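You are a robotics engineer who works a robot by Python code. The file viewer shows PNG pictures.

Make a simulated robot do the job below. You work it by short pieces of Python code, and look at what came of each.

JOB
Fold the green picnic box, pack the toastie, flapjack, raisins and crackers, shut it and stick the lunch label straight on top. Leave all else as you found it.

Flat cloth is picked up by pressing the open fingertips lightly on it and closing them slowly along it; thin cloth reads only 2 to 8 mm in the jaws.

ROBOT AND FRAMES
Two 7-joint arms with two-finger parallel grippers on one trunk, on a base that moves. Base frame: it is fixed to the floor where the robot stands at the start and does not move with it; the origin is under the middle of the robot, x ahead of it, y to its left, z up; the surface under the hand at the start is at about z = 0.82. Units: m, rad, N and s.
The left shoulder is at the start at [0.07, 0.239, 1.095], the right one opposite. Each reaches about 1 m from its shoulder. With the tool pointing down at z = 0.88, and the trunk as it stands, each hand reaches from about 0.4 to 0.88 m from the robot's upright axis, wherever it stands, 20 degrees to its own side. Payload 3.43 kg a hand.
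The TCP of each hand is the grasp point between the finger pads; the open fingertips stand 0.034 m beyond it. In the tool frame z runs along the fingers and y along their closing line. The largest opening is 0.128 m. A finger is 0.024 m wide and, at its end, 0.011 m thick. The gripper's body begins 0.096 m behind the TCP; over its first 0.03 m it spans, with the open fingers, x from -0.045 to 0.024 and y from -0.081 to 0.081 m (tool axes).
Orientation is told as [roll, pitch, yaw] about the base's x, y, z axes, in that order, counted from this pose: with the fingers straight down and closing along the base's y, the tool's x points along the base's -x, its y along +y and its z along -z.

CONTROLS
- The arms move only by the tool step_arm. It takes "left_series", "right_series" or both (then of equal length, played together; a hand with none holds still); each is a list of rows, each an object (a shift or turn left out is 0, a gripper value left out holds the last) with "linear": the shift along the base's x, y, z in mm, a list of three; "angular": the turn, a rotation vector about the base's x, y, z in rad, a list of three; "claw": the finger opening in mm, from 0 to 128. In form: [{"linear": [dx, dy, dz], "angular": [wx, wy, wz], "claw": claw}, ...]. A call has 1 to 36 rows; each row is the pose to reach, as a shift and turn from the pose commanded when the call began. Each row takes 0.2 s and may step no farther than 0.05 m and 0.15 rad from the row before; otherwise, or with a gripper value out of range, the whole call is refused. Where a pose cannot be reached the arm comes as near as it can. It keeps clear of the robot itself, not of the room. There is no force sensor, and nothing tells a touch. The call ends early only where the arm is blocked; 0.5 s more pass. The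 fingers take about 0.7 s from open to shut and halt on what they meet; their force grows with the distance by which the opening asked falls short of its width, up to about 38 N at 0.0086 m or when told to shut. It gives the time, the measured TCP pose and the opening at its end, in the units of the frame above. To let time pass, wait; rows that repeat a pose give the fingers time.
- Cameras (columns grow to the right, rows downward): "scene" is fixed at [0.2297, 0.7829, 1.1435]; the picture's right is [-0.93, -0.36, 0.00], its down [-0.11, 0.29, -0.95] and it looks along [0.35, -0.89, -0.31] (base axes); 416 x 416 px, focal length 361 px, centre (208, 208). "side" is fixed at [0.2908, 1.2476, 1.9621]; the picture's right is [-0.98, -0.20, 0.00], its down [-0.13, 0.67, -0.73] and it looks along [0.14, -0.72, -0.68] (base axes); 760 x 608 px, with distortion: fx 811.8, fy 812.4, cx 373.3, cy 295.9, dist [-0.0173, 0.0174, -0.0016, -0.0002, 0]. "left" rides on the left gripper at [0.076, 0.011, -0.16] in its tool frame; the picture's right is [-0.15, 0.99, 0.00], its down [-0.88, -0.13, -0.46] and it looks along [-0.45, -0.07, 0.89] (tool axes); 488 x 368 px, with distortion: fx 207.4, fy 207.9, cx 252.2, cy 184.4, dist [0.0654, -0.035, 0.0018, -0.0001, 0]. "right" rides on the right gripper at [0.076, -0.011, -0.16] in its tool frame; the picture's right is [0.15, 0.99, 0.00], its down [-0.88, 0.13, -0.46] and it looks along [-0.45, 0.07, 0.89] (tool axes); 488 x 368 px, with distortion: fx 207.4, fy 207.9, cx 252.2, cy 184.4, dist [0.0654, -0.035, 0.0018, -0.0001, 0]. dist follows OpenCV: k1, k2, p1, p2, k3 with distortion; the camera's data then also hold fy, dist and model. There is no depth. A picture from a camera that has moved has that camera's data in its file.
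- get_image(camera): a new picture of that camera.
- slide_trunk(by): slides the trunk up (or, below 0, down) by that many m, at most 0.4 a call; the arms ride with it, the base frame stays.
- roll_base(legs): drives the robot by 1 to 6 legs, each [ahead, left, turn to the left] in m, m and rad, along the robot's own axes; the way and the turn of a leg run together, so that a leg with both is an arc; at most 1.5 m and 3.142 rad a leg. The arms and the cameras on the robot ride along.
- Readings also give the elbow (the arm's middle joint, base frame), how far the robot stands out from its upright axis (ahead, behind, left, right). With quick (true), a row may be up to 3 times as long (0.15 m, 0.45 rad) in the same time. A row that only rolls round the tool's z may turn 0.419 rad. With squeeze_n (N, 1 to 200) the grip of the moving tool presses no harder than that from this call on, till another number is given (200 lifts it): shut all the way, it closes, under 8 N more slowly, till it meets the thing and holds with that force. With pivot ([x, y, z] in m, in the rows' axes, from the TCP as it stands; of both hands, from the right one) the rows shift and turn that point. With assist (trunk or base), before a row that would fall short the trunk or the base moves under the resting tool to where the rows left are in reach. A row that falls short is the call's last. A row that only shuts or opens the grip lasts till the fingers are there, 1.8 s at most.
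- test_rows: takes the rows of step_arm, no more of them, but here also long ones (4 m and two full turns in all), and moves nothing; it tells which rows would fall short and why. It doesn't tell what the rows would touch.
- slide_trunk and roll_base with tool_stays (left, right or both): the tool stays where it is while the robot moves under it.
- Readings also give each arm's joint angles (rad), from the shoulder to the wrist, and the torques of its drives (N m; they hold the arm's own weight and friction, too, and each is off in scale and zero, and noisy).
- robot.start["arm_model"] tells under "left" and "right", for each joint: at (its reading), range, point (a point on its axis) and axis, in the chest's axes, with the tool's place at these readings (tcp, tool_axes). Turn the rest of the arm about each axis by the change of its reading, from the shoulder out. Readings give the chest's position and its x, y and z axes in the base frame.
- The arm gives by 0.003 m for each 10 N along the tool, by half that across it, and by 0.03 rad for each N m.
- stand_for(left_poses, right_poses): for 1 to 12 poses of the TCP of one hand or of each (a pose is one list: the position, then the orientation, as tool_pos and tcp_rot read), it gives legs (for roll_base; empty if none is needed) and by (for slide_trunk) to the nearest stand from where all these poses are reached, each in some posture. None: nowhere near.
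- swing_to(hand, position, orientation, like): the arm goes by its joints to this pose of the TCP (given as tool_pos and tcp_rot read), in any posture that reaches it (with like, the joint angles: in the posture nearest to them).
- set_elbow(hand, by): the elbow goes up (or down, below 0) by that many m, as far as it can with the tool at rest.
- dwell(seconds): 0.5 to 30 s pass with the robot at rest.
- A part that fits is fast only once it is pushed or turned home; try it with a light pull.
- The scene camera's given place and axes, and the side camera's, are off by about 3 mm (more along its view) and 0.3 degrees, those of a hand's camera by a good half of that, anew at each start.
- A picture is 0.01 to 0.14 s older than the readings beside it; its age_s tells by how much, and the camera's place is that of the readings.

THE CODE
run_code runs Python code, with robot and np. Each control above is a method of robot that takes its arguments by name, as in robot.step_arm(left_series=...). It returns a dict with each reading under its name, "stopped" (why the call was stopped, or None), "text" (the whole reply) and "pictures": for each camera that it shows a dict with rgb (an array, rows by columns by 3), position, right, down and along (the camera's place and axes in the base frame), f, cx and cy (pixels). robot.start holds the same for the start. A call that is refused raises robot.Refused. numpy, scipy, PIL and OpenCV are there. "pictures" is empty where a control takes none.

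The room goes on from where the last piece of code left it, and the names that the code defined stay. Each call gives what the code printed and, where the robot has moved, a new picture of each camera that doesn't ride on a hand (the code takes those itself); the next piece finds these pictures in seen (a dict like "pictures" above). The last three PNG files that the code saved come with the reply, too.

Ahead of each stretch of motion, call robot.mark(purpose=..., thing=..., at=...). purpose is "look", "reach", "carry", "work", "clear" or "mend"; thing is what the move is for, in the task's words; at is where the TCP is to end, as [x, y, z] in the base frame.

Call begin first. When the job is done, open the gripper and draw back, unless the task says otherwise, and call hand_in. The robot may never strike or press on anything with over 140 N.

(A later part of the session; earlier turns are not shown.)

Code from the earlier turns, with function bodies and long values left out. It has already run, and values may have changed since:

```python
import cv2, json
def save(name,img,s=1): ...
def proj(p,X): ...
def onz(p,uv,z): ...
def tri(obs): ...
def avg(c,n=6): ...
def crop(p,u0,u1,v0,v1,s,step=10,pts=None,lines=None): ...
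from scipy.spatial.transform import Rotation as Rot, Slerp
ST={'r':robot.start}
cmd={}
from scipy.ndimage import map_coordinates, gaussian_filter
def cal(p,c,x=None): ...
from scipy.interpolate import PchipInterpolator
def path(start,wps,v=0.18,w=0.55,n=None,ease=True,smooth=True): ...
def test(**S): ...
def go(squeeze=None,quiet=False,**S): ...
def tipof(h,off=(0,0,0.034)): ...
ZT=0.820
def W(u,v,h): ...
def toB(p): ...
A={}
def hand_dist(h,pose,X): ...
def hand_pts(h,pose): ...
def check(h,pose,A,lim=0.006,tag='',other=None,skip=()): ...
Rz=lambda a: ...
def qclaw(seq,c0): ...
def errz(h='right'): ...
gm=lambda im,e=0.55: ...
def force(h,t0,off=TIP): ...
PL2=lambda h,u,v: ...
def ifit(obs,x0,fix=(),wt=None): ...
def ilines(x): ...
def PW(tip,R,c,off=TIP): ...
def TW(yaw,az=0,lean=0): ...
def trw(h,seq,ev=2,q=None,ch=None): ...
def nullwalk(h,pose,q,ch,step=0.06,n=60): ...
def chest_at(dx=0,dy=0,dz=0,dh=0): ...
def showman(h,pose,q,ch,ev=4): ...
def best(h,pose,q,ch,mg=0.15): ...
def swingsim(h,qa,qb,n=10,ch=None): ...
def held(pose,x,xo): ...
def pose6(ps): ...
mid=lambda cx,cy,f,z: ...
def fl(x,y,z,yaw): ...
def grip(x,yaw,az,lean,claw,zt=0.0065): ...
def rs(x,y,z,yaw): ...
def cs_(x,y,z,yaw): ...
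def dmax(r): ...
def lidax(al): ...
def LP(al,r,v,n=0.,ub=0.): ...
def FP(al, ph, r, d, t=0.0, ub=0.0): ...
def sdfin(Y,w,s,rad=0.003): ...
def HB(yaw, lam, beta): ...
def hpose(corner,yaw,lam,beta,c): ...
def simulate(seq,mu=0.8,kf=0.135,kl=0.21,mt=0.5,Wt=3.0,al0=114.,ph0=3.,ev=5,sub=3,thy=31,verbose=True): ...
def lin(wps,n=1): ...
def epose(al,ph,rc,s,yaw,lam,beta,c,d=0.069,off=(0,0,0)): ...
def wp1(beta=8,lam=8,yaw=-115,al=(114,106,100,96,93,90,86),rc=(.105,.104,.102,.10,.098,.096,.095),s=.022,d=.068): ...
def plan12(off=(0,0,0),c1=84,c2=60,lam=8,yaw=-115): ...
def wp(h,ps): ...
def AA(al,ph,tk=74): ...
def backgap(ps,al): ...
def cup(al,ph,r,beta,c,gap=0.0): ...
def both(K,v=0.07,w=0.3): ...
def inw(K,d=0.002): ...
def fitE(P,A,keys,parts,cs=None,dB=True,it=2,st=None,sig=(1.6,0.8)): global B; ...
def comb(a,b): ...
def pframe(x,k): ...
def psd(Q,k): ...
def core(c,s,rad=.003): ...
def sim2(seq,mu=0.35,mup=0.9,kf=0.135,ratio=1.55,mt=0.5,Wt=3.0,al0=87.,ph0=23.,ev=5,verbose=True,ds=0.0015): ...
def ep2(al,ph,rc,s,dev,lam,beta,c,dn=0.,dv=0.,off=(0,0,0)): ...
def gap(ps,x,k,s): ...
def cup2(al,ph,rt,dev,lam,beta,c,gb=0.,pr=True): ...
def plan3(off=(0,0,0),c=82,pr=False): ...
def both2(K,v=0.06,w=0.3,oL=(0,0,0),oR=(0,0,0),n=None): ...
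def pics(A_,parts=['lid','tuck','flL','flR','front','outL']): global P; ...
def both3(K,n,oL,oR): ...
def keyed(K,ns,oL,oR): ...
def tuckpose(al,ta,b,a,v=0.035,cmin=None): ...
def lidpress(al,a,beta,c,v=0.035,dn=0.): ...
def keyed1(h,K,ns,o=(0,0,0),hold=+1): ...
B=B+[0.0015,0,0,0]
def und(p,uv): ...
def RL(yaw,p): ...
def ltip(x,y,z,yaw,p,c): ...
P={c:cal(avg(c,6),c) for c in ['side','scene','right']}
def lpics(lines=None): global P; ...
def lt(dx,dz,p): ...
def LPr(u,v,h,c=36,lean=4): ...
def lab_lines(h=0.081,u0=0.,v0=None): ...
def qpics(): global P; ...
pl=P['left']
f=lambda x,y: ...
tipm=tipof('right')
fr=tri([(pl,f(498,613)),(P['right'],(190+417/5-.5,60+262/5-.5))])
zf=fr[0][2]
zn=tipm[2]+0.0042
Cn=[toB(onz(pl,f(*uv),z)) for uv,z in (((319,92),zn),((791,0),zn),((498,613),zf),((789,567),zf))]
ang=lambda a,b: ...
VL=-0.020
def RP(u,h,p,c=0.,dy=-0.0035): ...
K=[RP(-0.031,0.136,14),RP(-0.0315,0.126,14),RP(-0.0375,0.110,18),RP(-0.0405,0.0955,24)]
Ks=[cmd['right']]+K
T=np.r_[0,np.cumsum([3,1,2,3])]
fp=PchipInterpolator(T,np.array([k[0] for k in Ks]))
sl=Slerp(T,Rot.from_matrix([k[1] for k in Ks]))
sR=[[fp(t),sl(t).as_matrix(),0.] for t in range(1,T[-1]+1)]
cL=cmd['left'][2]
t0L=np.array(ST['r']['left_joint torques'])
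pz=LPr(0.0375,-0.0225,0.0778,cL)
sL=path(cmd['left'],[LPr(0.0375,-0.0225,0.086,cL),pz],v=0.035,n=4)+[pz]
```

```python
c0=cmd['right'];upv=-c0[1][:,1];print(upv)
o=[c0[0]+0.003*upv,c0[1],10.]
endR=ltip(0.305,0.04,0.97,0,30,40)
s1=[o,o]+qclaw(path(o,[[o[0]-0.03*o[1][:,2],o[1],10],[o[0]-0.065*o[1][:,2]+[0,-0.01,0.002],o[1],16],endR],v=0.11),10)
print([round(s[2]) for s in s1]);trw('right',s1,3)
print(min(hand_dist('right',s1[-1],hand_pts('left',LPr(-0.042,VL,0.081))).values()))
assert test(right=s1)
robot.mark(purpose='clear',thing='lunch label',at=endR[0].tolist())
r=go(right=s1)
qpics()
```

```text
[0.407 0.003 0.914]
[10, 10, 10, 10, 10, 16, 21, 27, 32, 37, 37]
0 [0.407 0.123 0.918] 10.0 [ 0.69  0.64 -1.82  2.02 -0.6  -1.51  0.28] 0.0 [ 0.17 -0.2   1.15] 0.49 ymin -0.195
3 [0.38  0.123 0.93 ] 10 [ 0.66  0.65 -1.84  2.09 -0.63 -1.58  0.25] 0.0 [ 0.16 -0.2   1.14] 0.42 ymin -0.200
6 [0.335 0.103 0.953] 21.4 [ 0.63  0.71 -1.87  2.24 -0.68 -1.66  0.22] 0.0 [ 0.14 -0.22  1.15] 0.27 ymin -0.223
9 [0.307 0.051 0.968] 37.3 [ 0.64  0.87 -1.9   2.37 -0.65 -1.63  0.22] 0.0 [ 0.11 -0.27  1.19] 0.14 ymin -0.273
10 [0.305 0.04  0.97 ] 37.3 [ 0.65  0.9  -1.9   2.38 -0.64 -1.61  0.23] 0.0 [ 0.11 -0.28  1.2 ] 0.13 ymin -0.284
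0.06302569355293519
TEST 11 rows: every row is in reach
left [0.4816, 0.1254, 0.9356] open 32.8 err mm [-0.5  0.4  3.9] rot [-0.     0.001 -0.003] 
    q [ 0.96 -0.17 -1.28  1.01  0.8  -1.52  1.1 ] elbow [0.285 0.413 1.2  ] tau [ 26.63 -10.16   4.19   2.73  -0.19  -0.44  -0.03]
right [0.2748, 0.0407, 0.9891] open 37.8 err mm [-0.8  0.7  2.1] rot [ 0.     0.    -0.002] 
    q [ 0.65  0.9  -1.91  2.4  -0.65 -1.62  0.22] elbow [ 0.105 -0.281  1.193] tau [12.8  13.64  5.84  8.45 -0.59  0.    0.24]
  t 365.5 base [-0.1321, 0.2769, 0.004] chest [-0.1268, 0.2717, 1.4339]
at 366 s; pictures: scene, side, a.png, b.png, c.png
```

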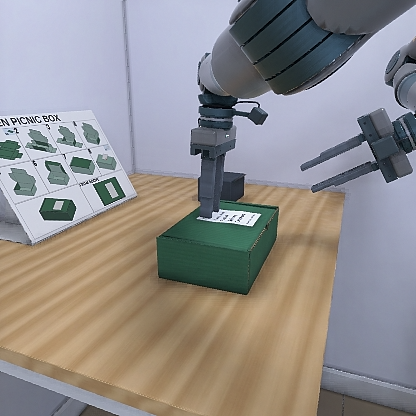

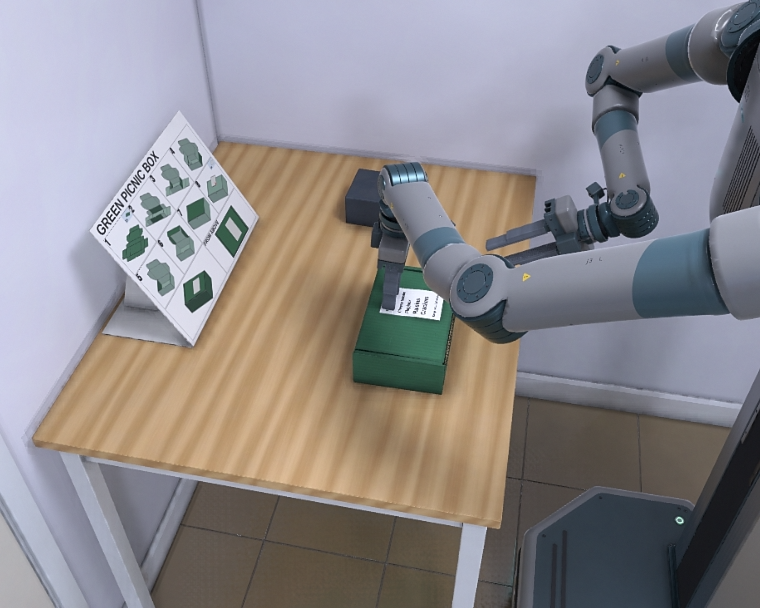

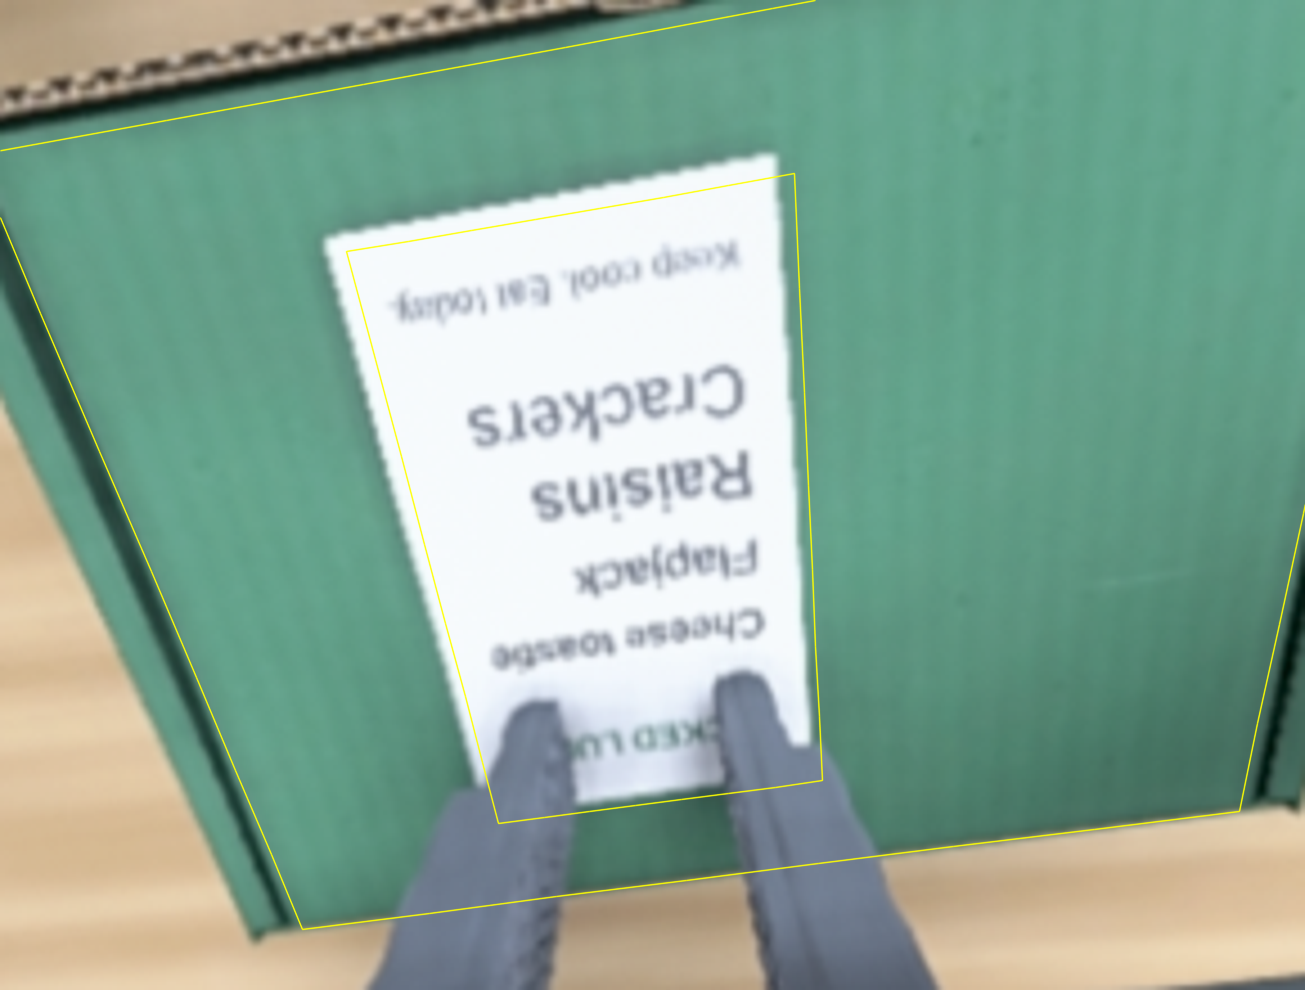

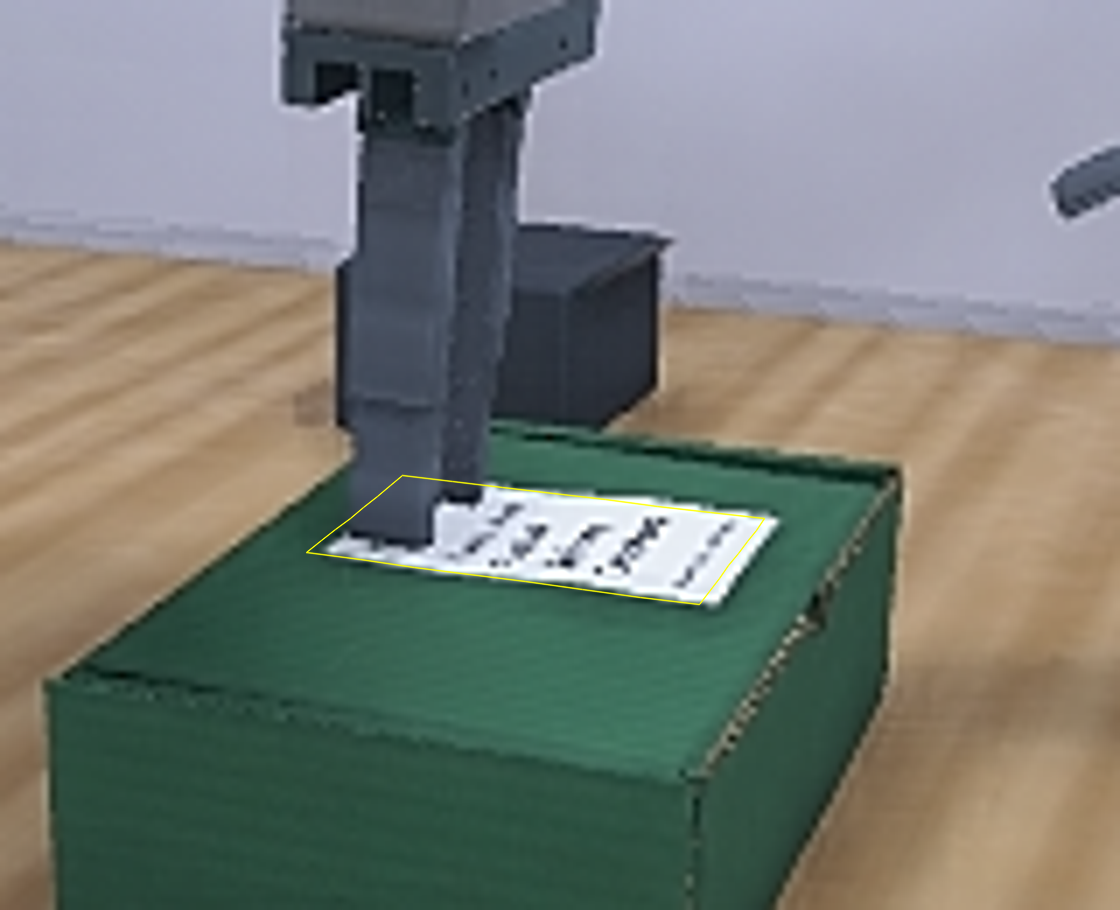

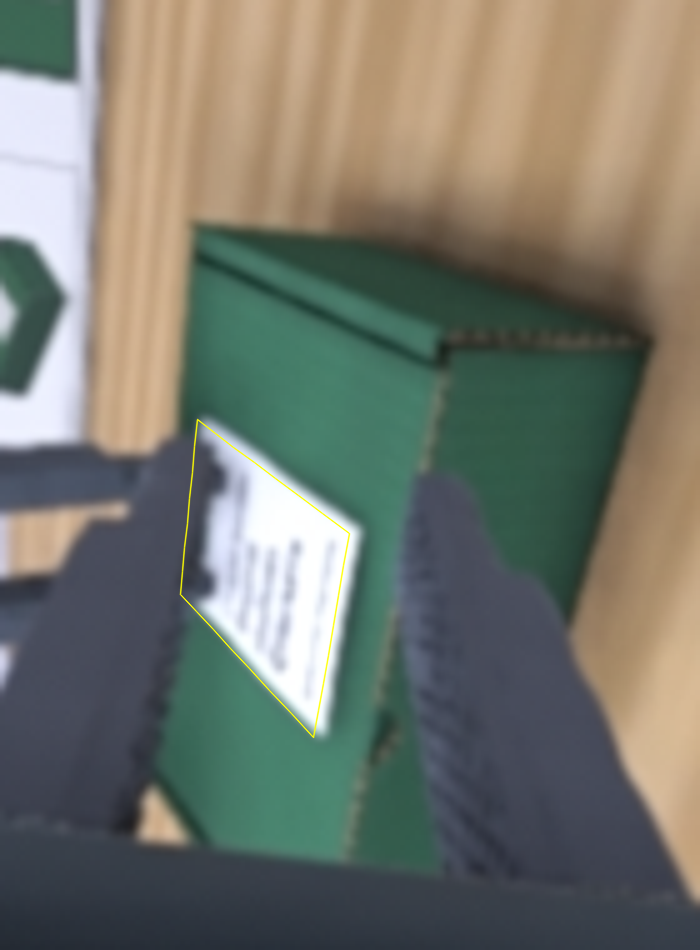

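```python
def dab(u0,u1,h1):
    a=LPr(u0,-0.0232,0.092,cL);b=LPr(u1,-0.0232,0.092,cL);e=LPr(u1,-0.0232,h1,cL);mid=LPr((u0+u1)/2,-0.0232,0.097,cL)
    return [a,mid,b,LPr(u1,-0.0232,0.083,cL),e,e]
s=dab(0.0365,-0.002,0.0755)
robot.mark(purpose='work',thing='lunch label',at=s[-1][0].tolist())
r=go(left=s,quiet=True);print(toB(tipof('left')).round(4),errz('left').round(1),force('left',t0L).round(1),r['stopped'])
hh=toB(tipof('left'))[2];drop=(0.082-hh)/0.083*0.122
h3=max(0.0715,0.082-drop-0.0045);print(h3)
s=dab(-0.003,-0.041,h3)
robot.mark(purpose='work',thing='lunch label',at=s[-1][0].tolist())
r=go(left=s,quiet=True);print(toB(tipof('left')).round(4),errz('left').round(1),force('left',t0L).round(1),r['stopped'])
qpics()
```

```text
[-0.002 -0.023  0.08 ] [-0.3  0.2  4.3] [ -0.5  -1.2 -13.2] None
0.07424875870005318
[-0.042 -0.022  0.079] [-1.   1.1  5.1] [ -1.5  -2.5 -14.9] None
at 369 s; pictures: scene, side, a.png, b.png, c.png
```

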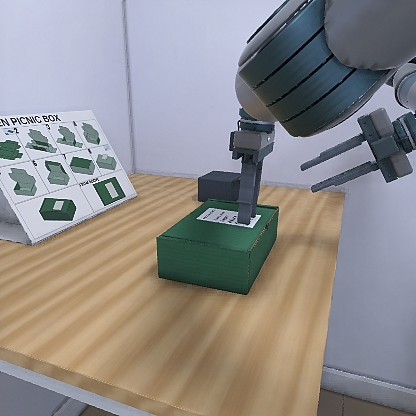

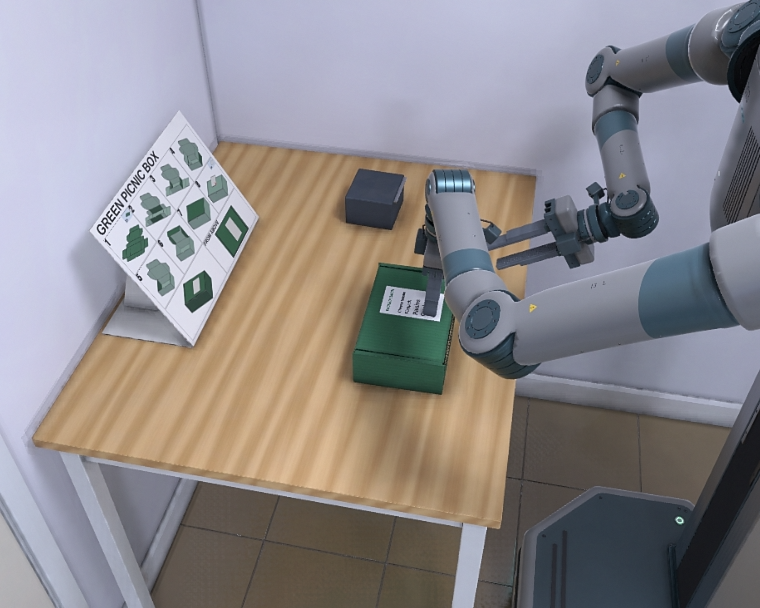

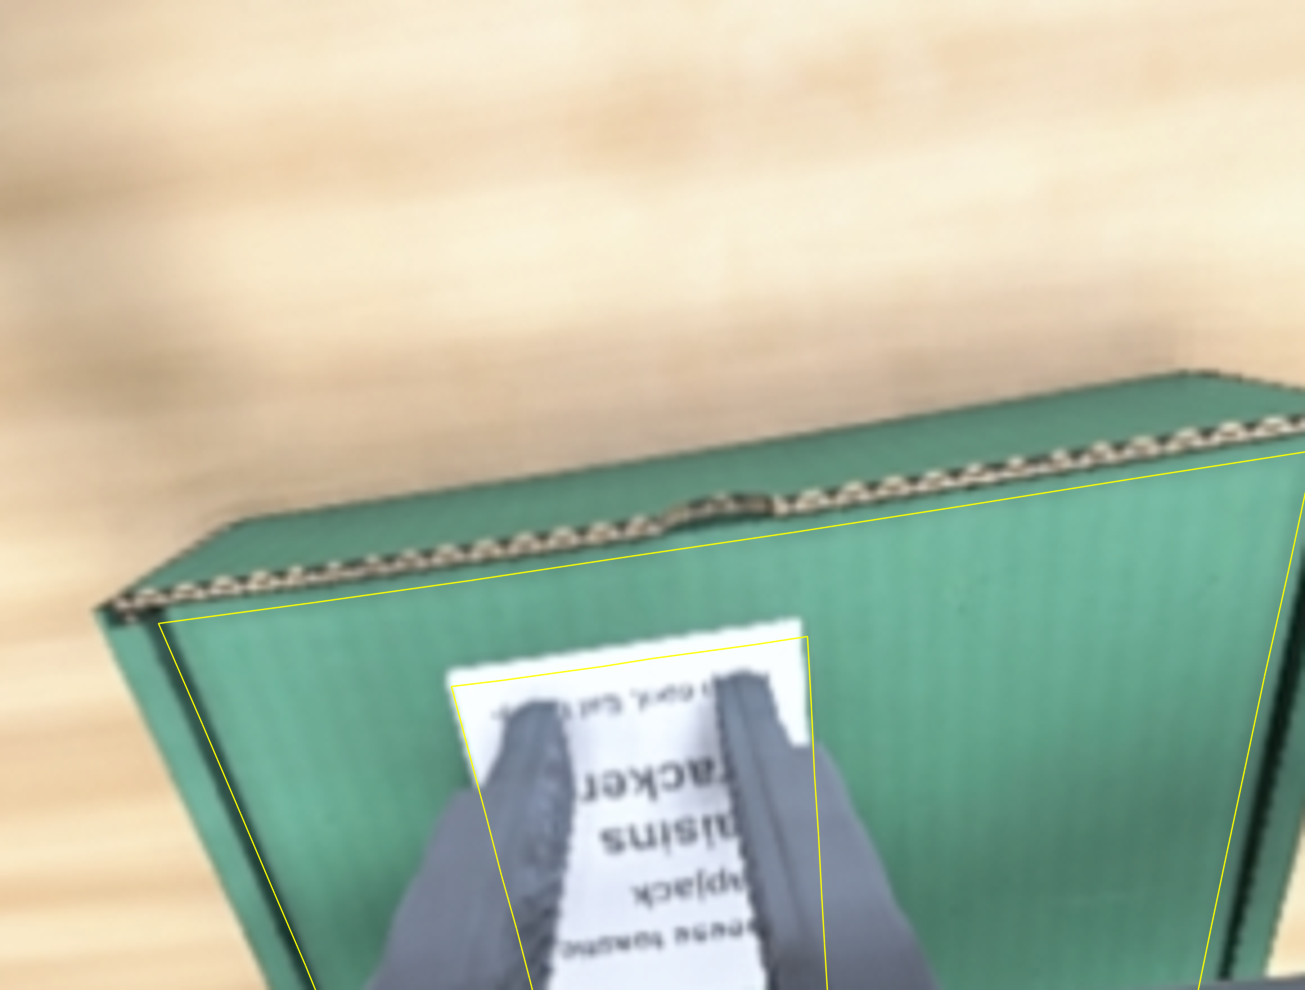

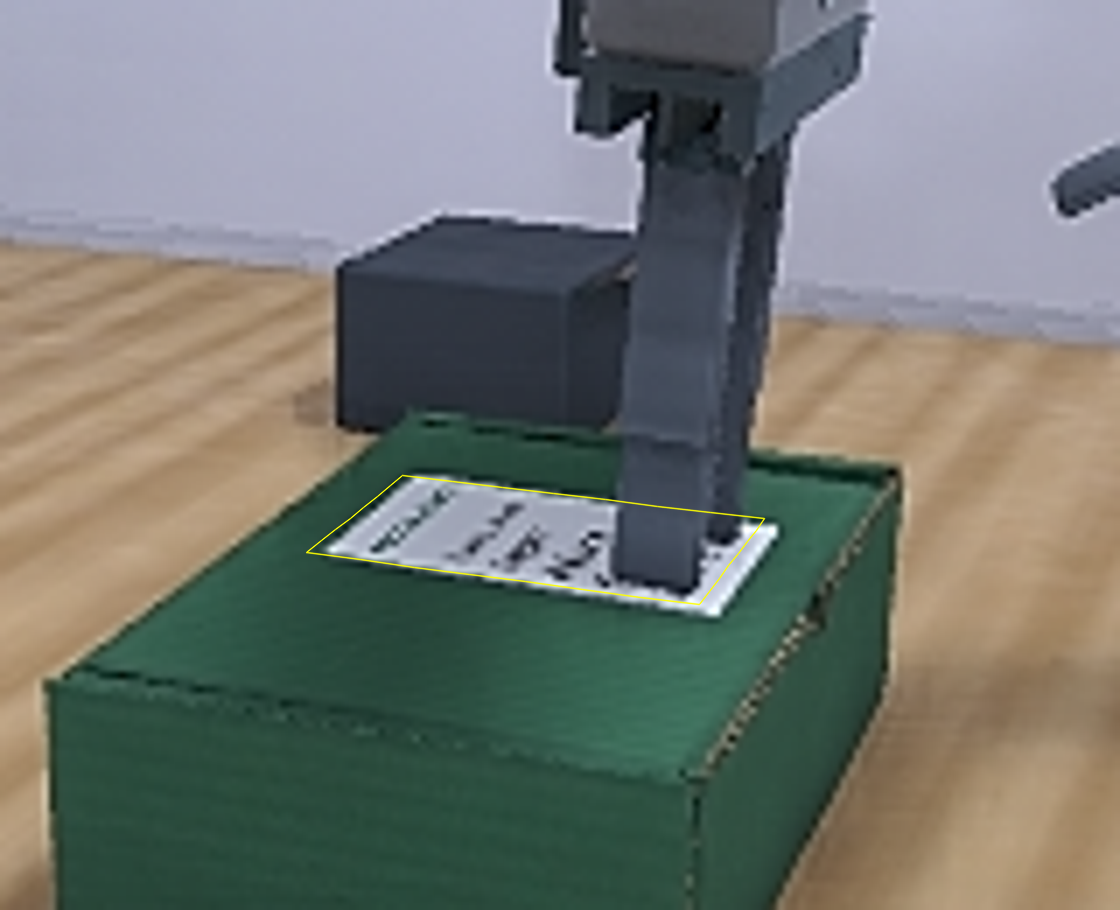

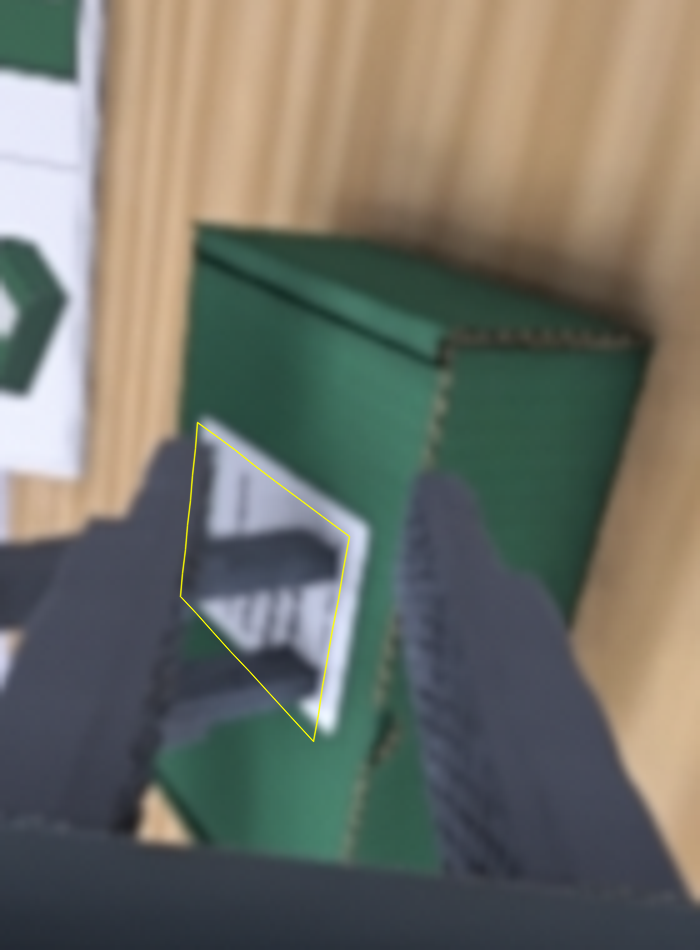

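```python
c0=cmd['left'];endL=[np.array([0.40,0.37,1.05]),TW(-30,150,12),70.]
s1=qclaw(path(c0,[[c0[0]+[0,0.002,0.035],c0[1],c0[2]],[c0[0]+[0,0.08,0.09],TW(-8,170,7),45],endL],v=0.15),c0[2])
assert test(left=s1)
robot.mark(purpose='clear',thing='lunch label',at=endL[0].tolist())
r=go(left=s1)
P={c:cal(avg(c,6),c) for c in ['side','scene','left','right']}
def top(p,h=0.080):
    v,u=np.meshgrid(np.linspace(0.15,-0.15,750),np.linspace(0.11,-0.11,550));X=np.c_[np.c_[u.ravel(),v.ravel()]@Rz(B[2])[:2,:2].T+B[:2],np.full(u.size,ZT+h)]
    uv=proj(p,X).reshape(550,750,2).astype(np.float32);return cv2.remap(p['rgb'],uv[...,0],uv[...,1],cv2.INTER_CUBIC)
save('a.png',np.vstack([np.hstack([top(P['scene']),top(P['side'])]),np.hstack([top(P['right']),top(P['left'])])]))
save('b.png',crop({**P['scene'],'rgb':gm(P['scene']['rgb'],.8)},145,295,160,300,7,step=0));save('c.png',crop({**P['right'],'rgb':gm(P['right']['rgb'],.8)},190,340,80,260,5,step=0))
```

```text
TEST 12 rows: every row is in reach
left [0.3992, 0.3724, 1.0506] open 68.2 err mm [-0.8  2.4  0.6] rot [-0.003  0.001  0.001] 
    q [ 0.96  0.56 -1.23  2.06  0.96 -1.65  0.82] elbow [0.255 0.712 1.226] tau [25.92  1.11  6.14  1.85 -0.18 -0.67 -0.09]
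right [0.2756, 0.0423, 0.9891] open 37.8 err mm [0.  2.3 2.1] rot [-0.001  0.    -0.002] 
    q [ 0.65  0.9  -1.91  2.4  -0.65 -1.62  0.22] elbow [ 0.107 -0.282  1.196] tau [10.64 13.62  5.66  8.89 -0.83 -0.24  0.17]
  t 371.6 base [-0.1321, 0.2768, 0.004] chest [-0.1272, 0.2728, 1.4315]
at 372 s; pictures: scene, side, a.png, b.png, c.png
```

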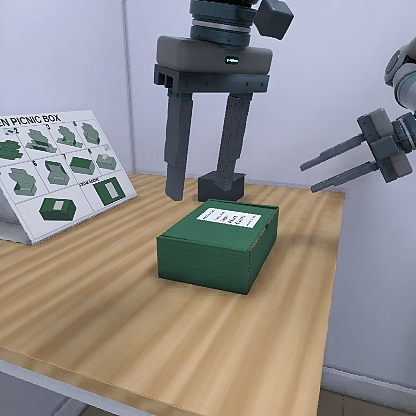

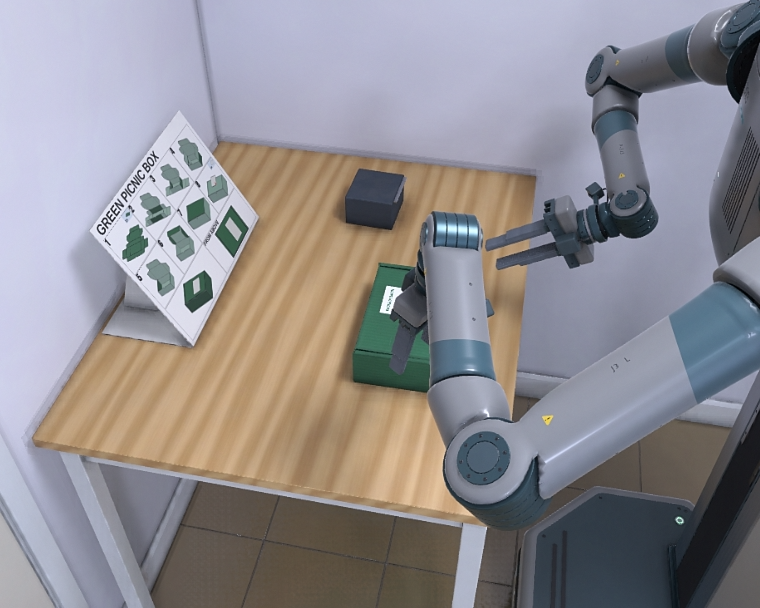

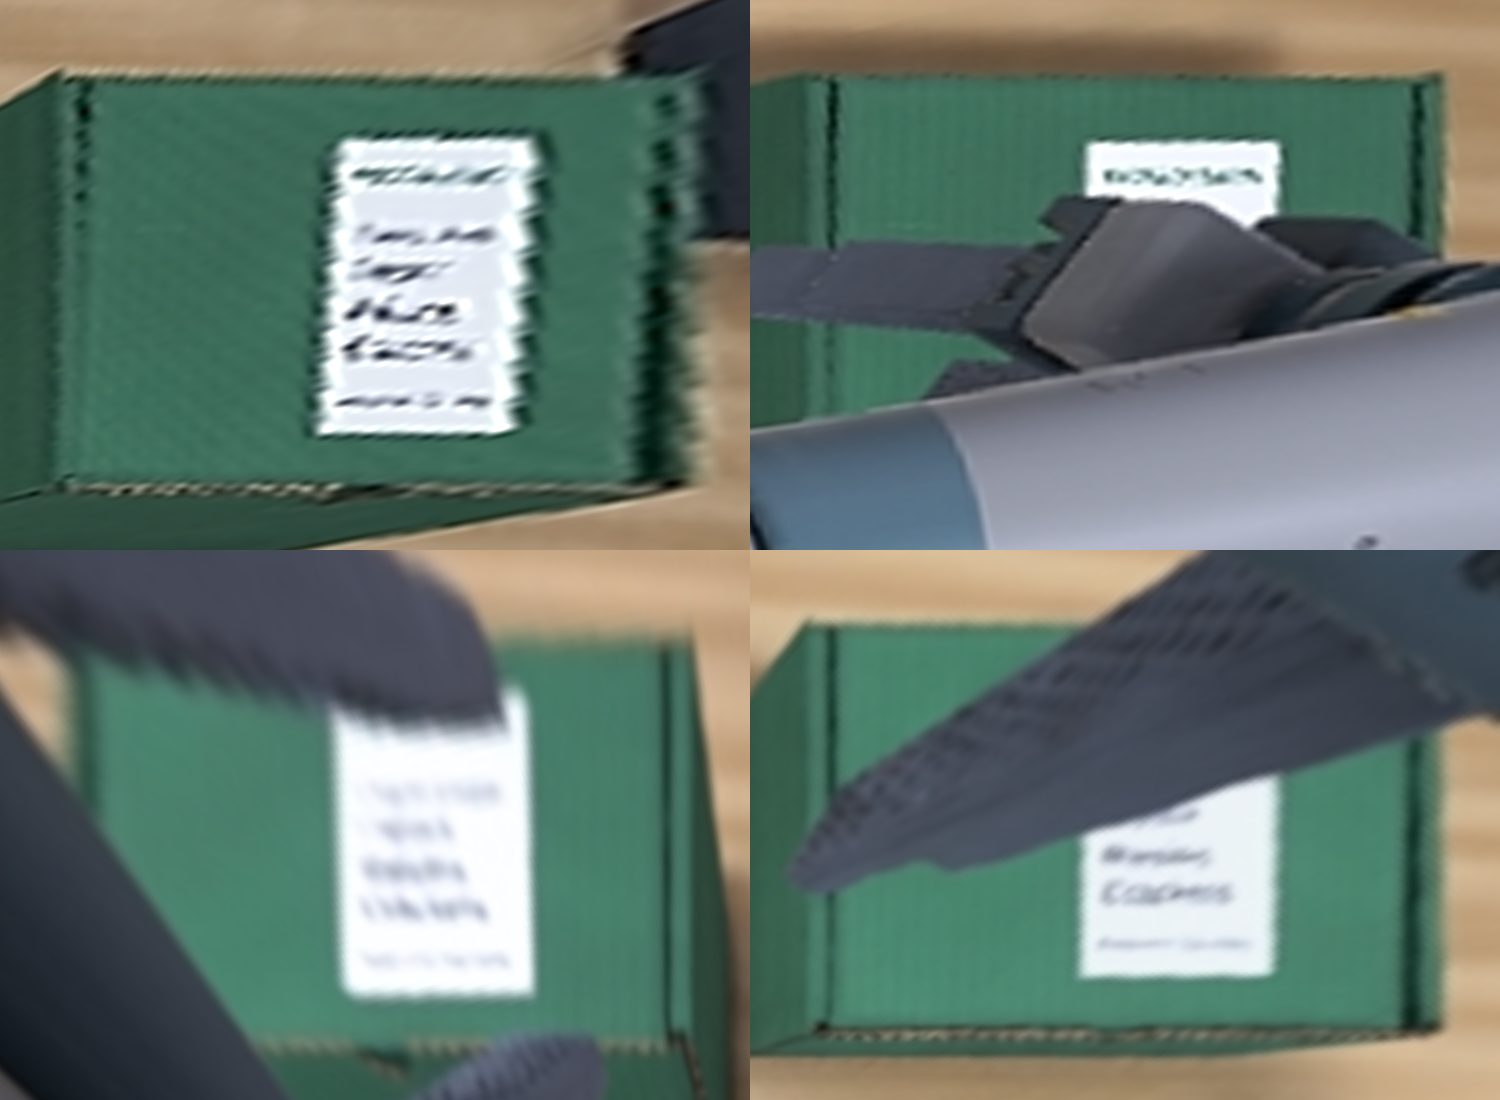

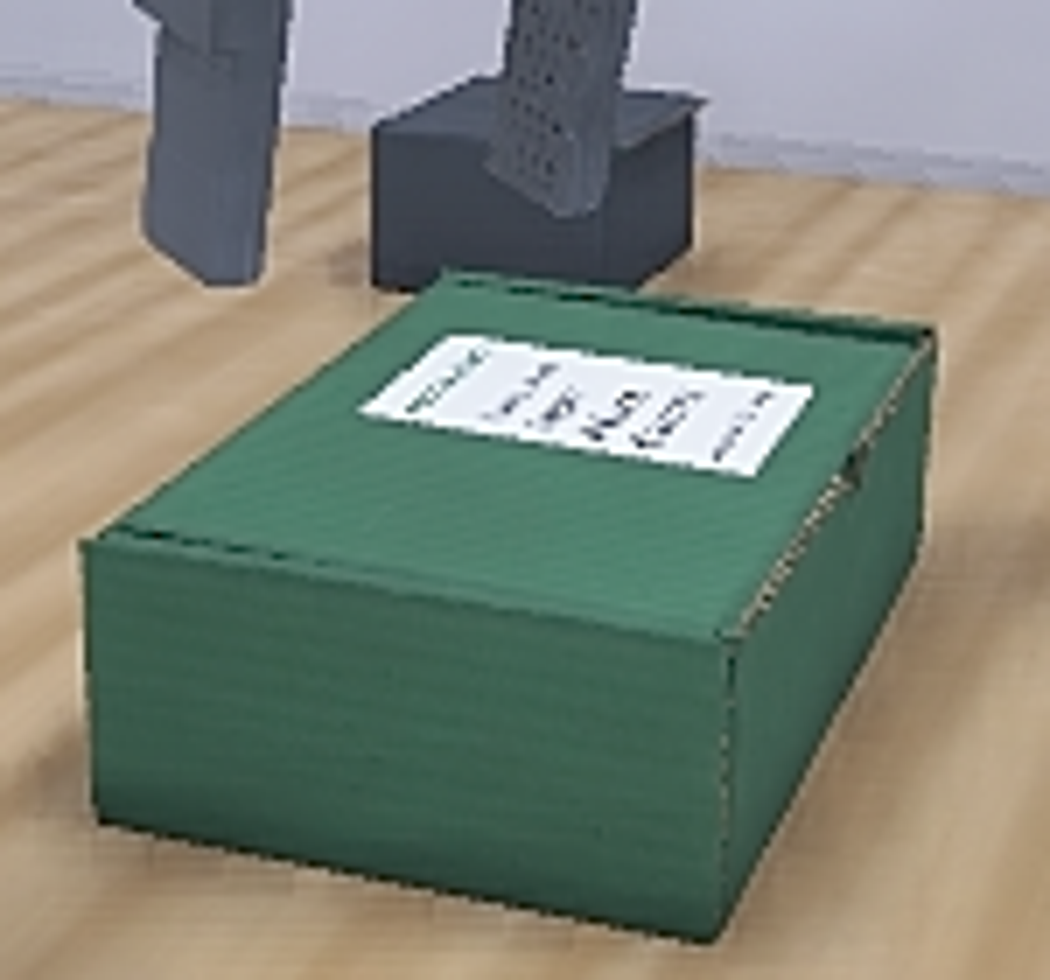

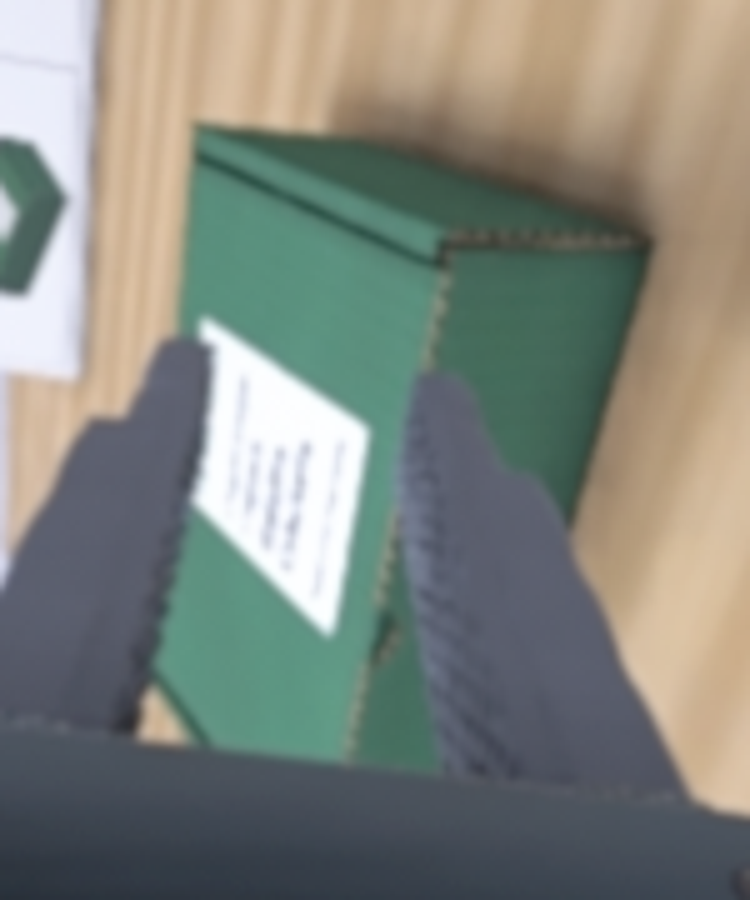

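```python
P0=dict(P);robot.dwell(seconds=5)
P={c:cal(avg(c,6),c) for c in ['side','scene','right']}
for c,(u0,u1,v0,v1) in (('scene',(150,285,196,298)),('right',(225,322,100,230))):
    d=np.abs(P[c]['rgb'].astype(float)-P0[c]['rgb'])[v0:v1,u0:u1].mean(2);print(c,'mean %.2f  max %.1f'%(d.mean(),gaussian_filter(d,0.7).max()))
s0=robot.start['pictures']['side']['rgb']
save('a.png',np.hstack([s0[90:560,20:560],P['side']['rgb'][90:560,20:560]]),1.7)
```

```text
scene mean 0.41  max 13.5
right mean 4.45  max 15.5
at 377 s; pictures: scene, side, a.png
```

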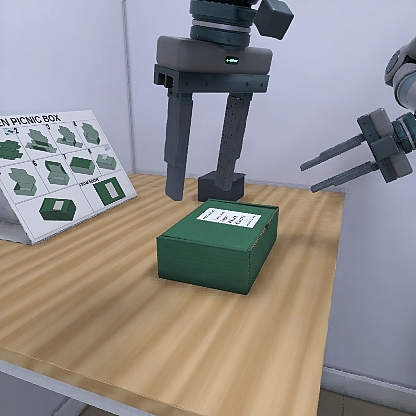

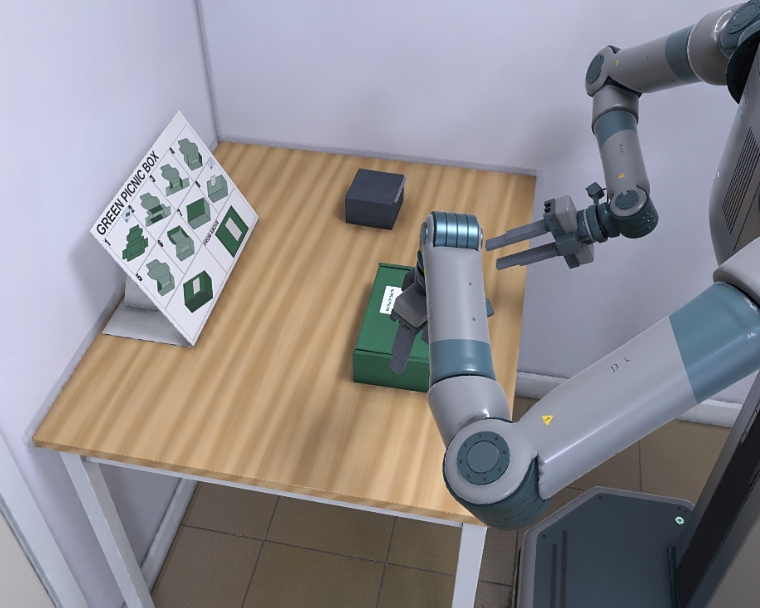

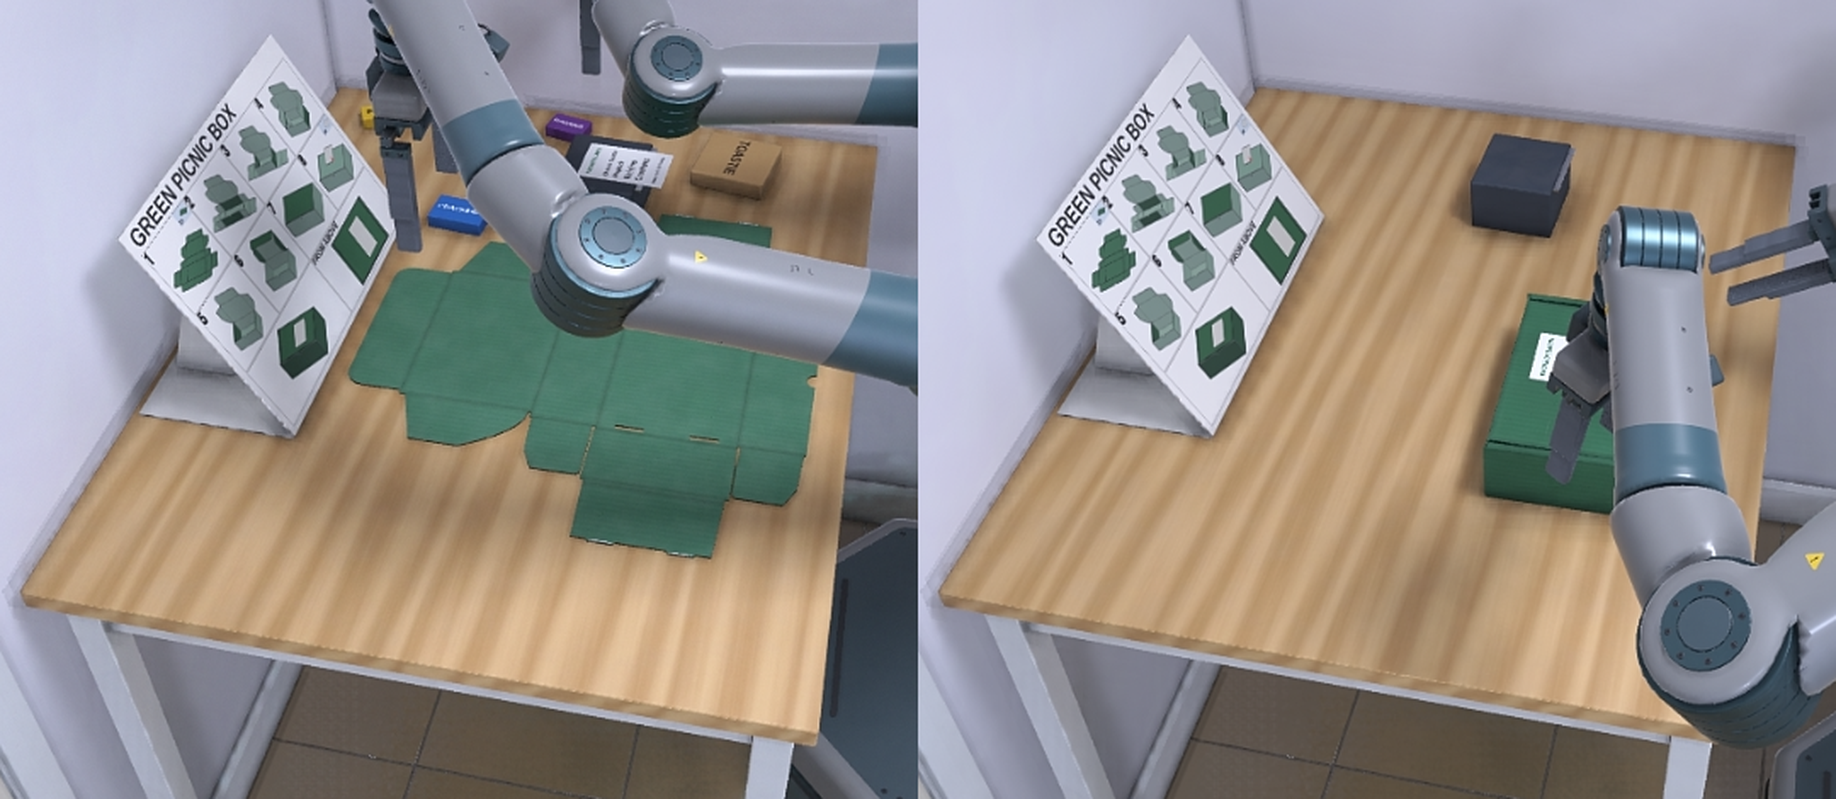

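```python
a,b=P0['scene'],P['scene']
d=np.clip(np.abs(b['rgb'].astype(float)-a['rgb'])*8,0,255).astype(np.uint8)
save('a.png',np.hstack([crop(a,190,290,190,260,6,step=0),crop(b,190,290,190,260,6,step=0),crop({'rgb':d},190,290,190,260,6,step=0)]))
for c,(u0,u1,v0,v1) in (('scene',(238,266,210,232)),('right',(245,268,152,210))):
    g=[p_[c]['rgb'][v0:v1,u0:u1].astype(np.float32).mean(2) for p_ in (P0,P)];M=np.eye(2,3,dtype=np.float32)
    print(c,'label near-end shift px',cv2.findTransformECC(g[0],g[1],M,cv2.MOTION_TRANSLATION)[1][:,2].round(3))
```

```text
scene label near-end shift px [0.004 0.001]
right label near-end shift px [-0.002 -0.098]
at 377 s; pictures: a.png
```

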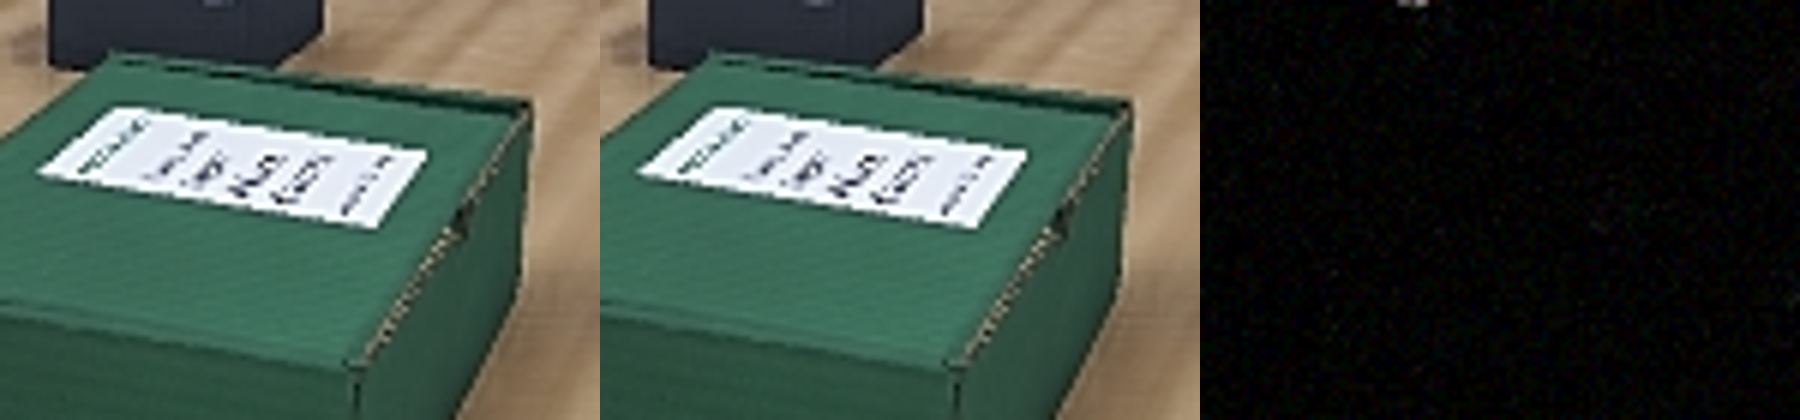

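Request:
hand_in()

```text
Handed in.
```

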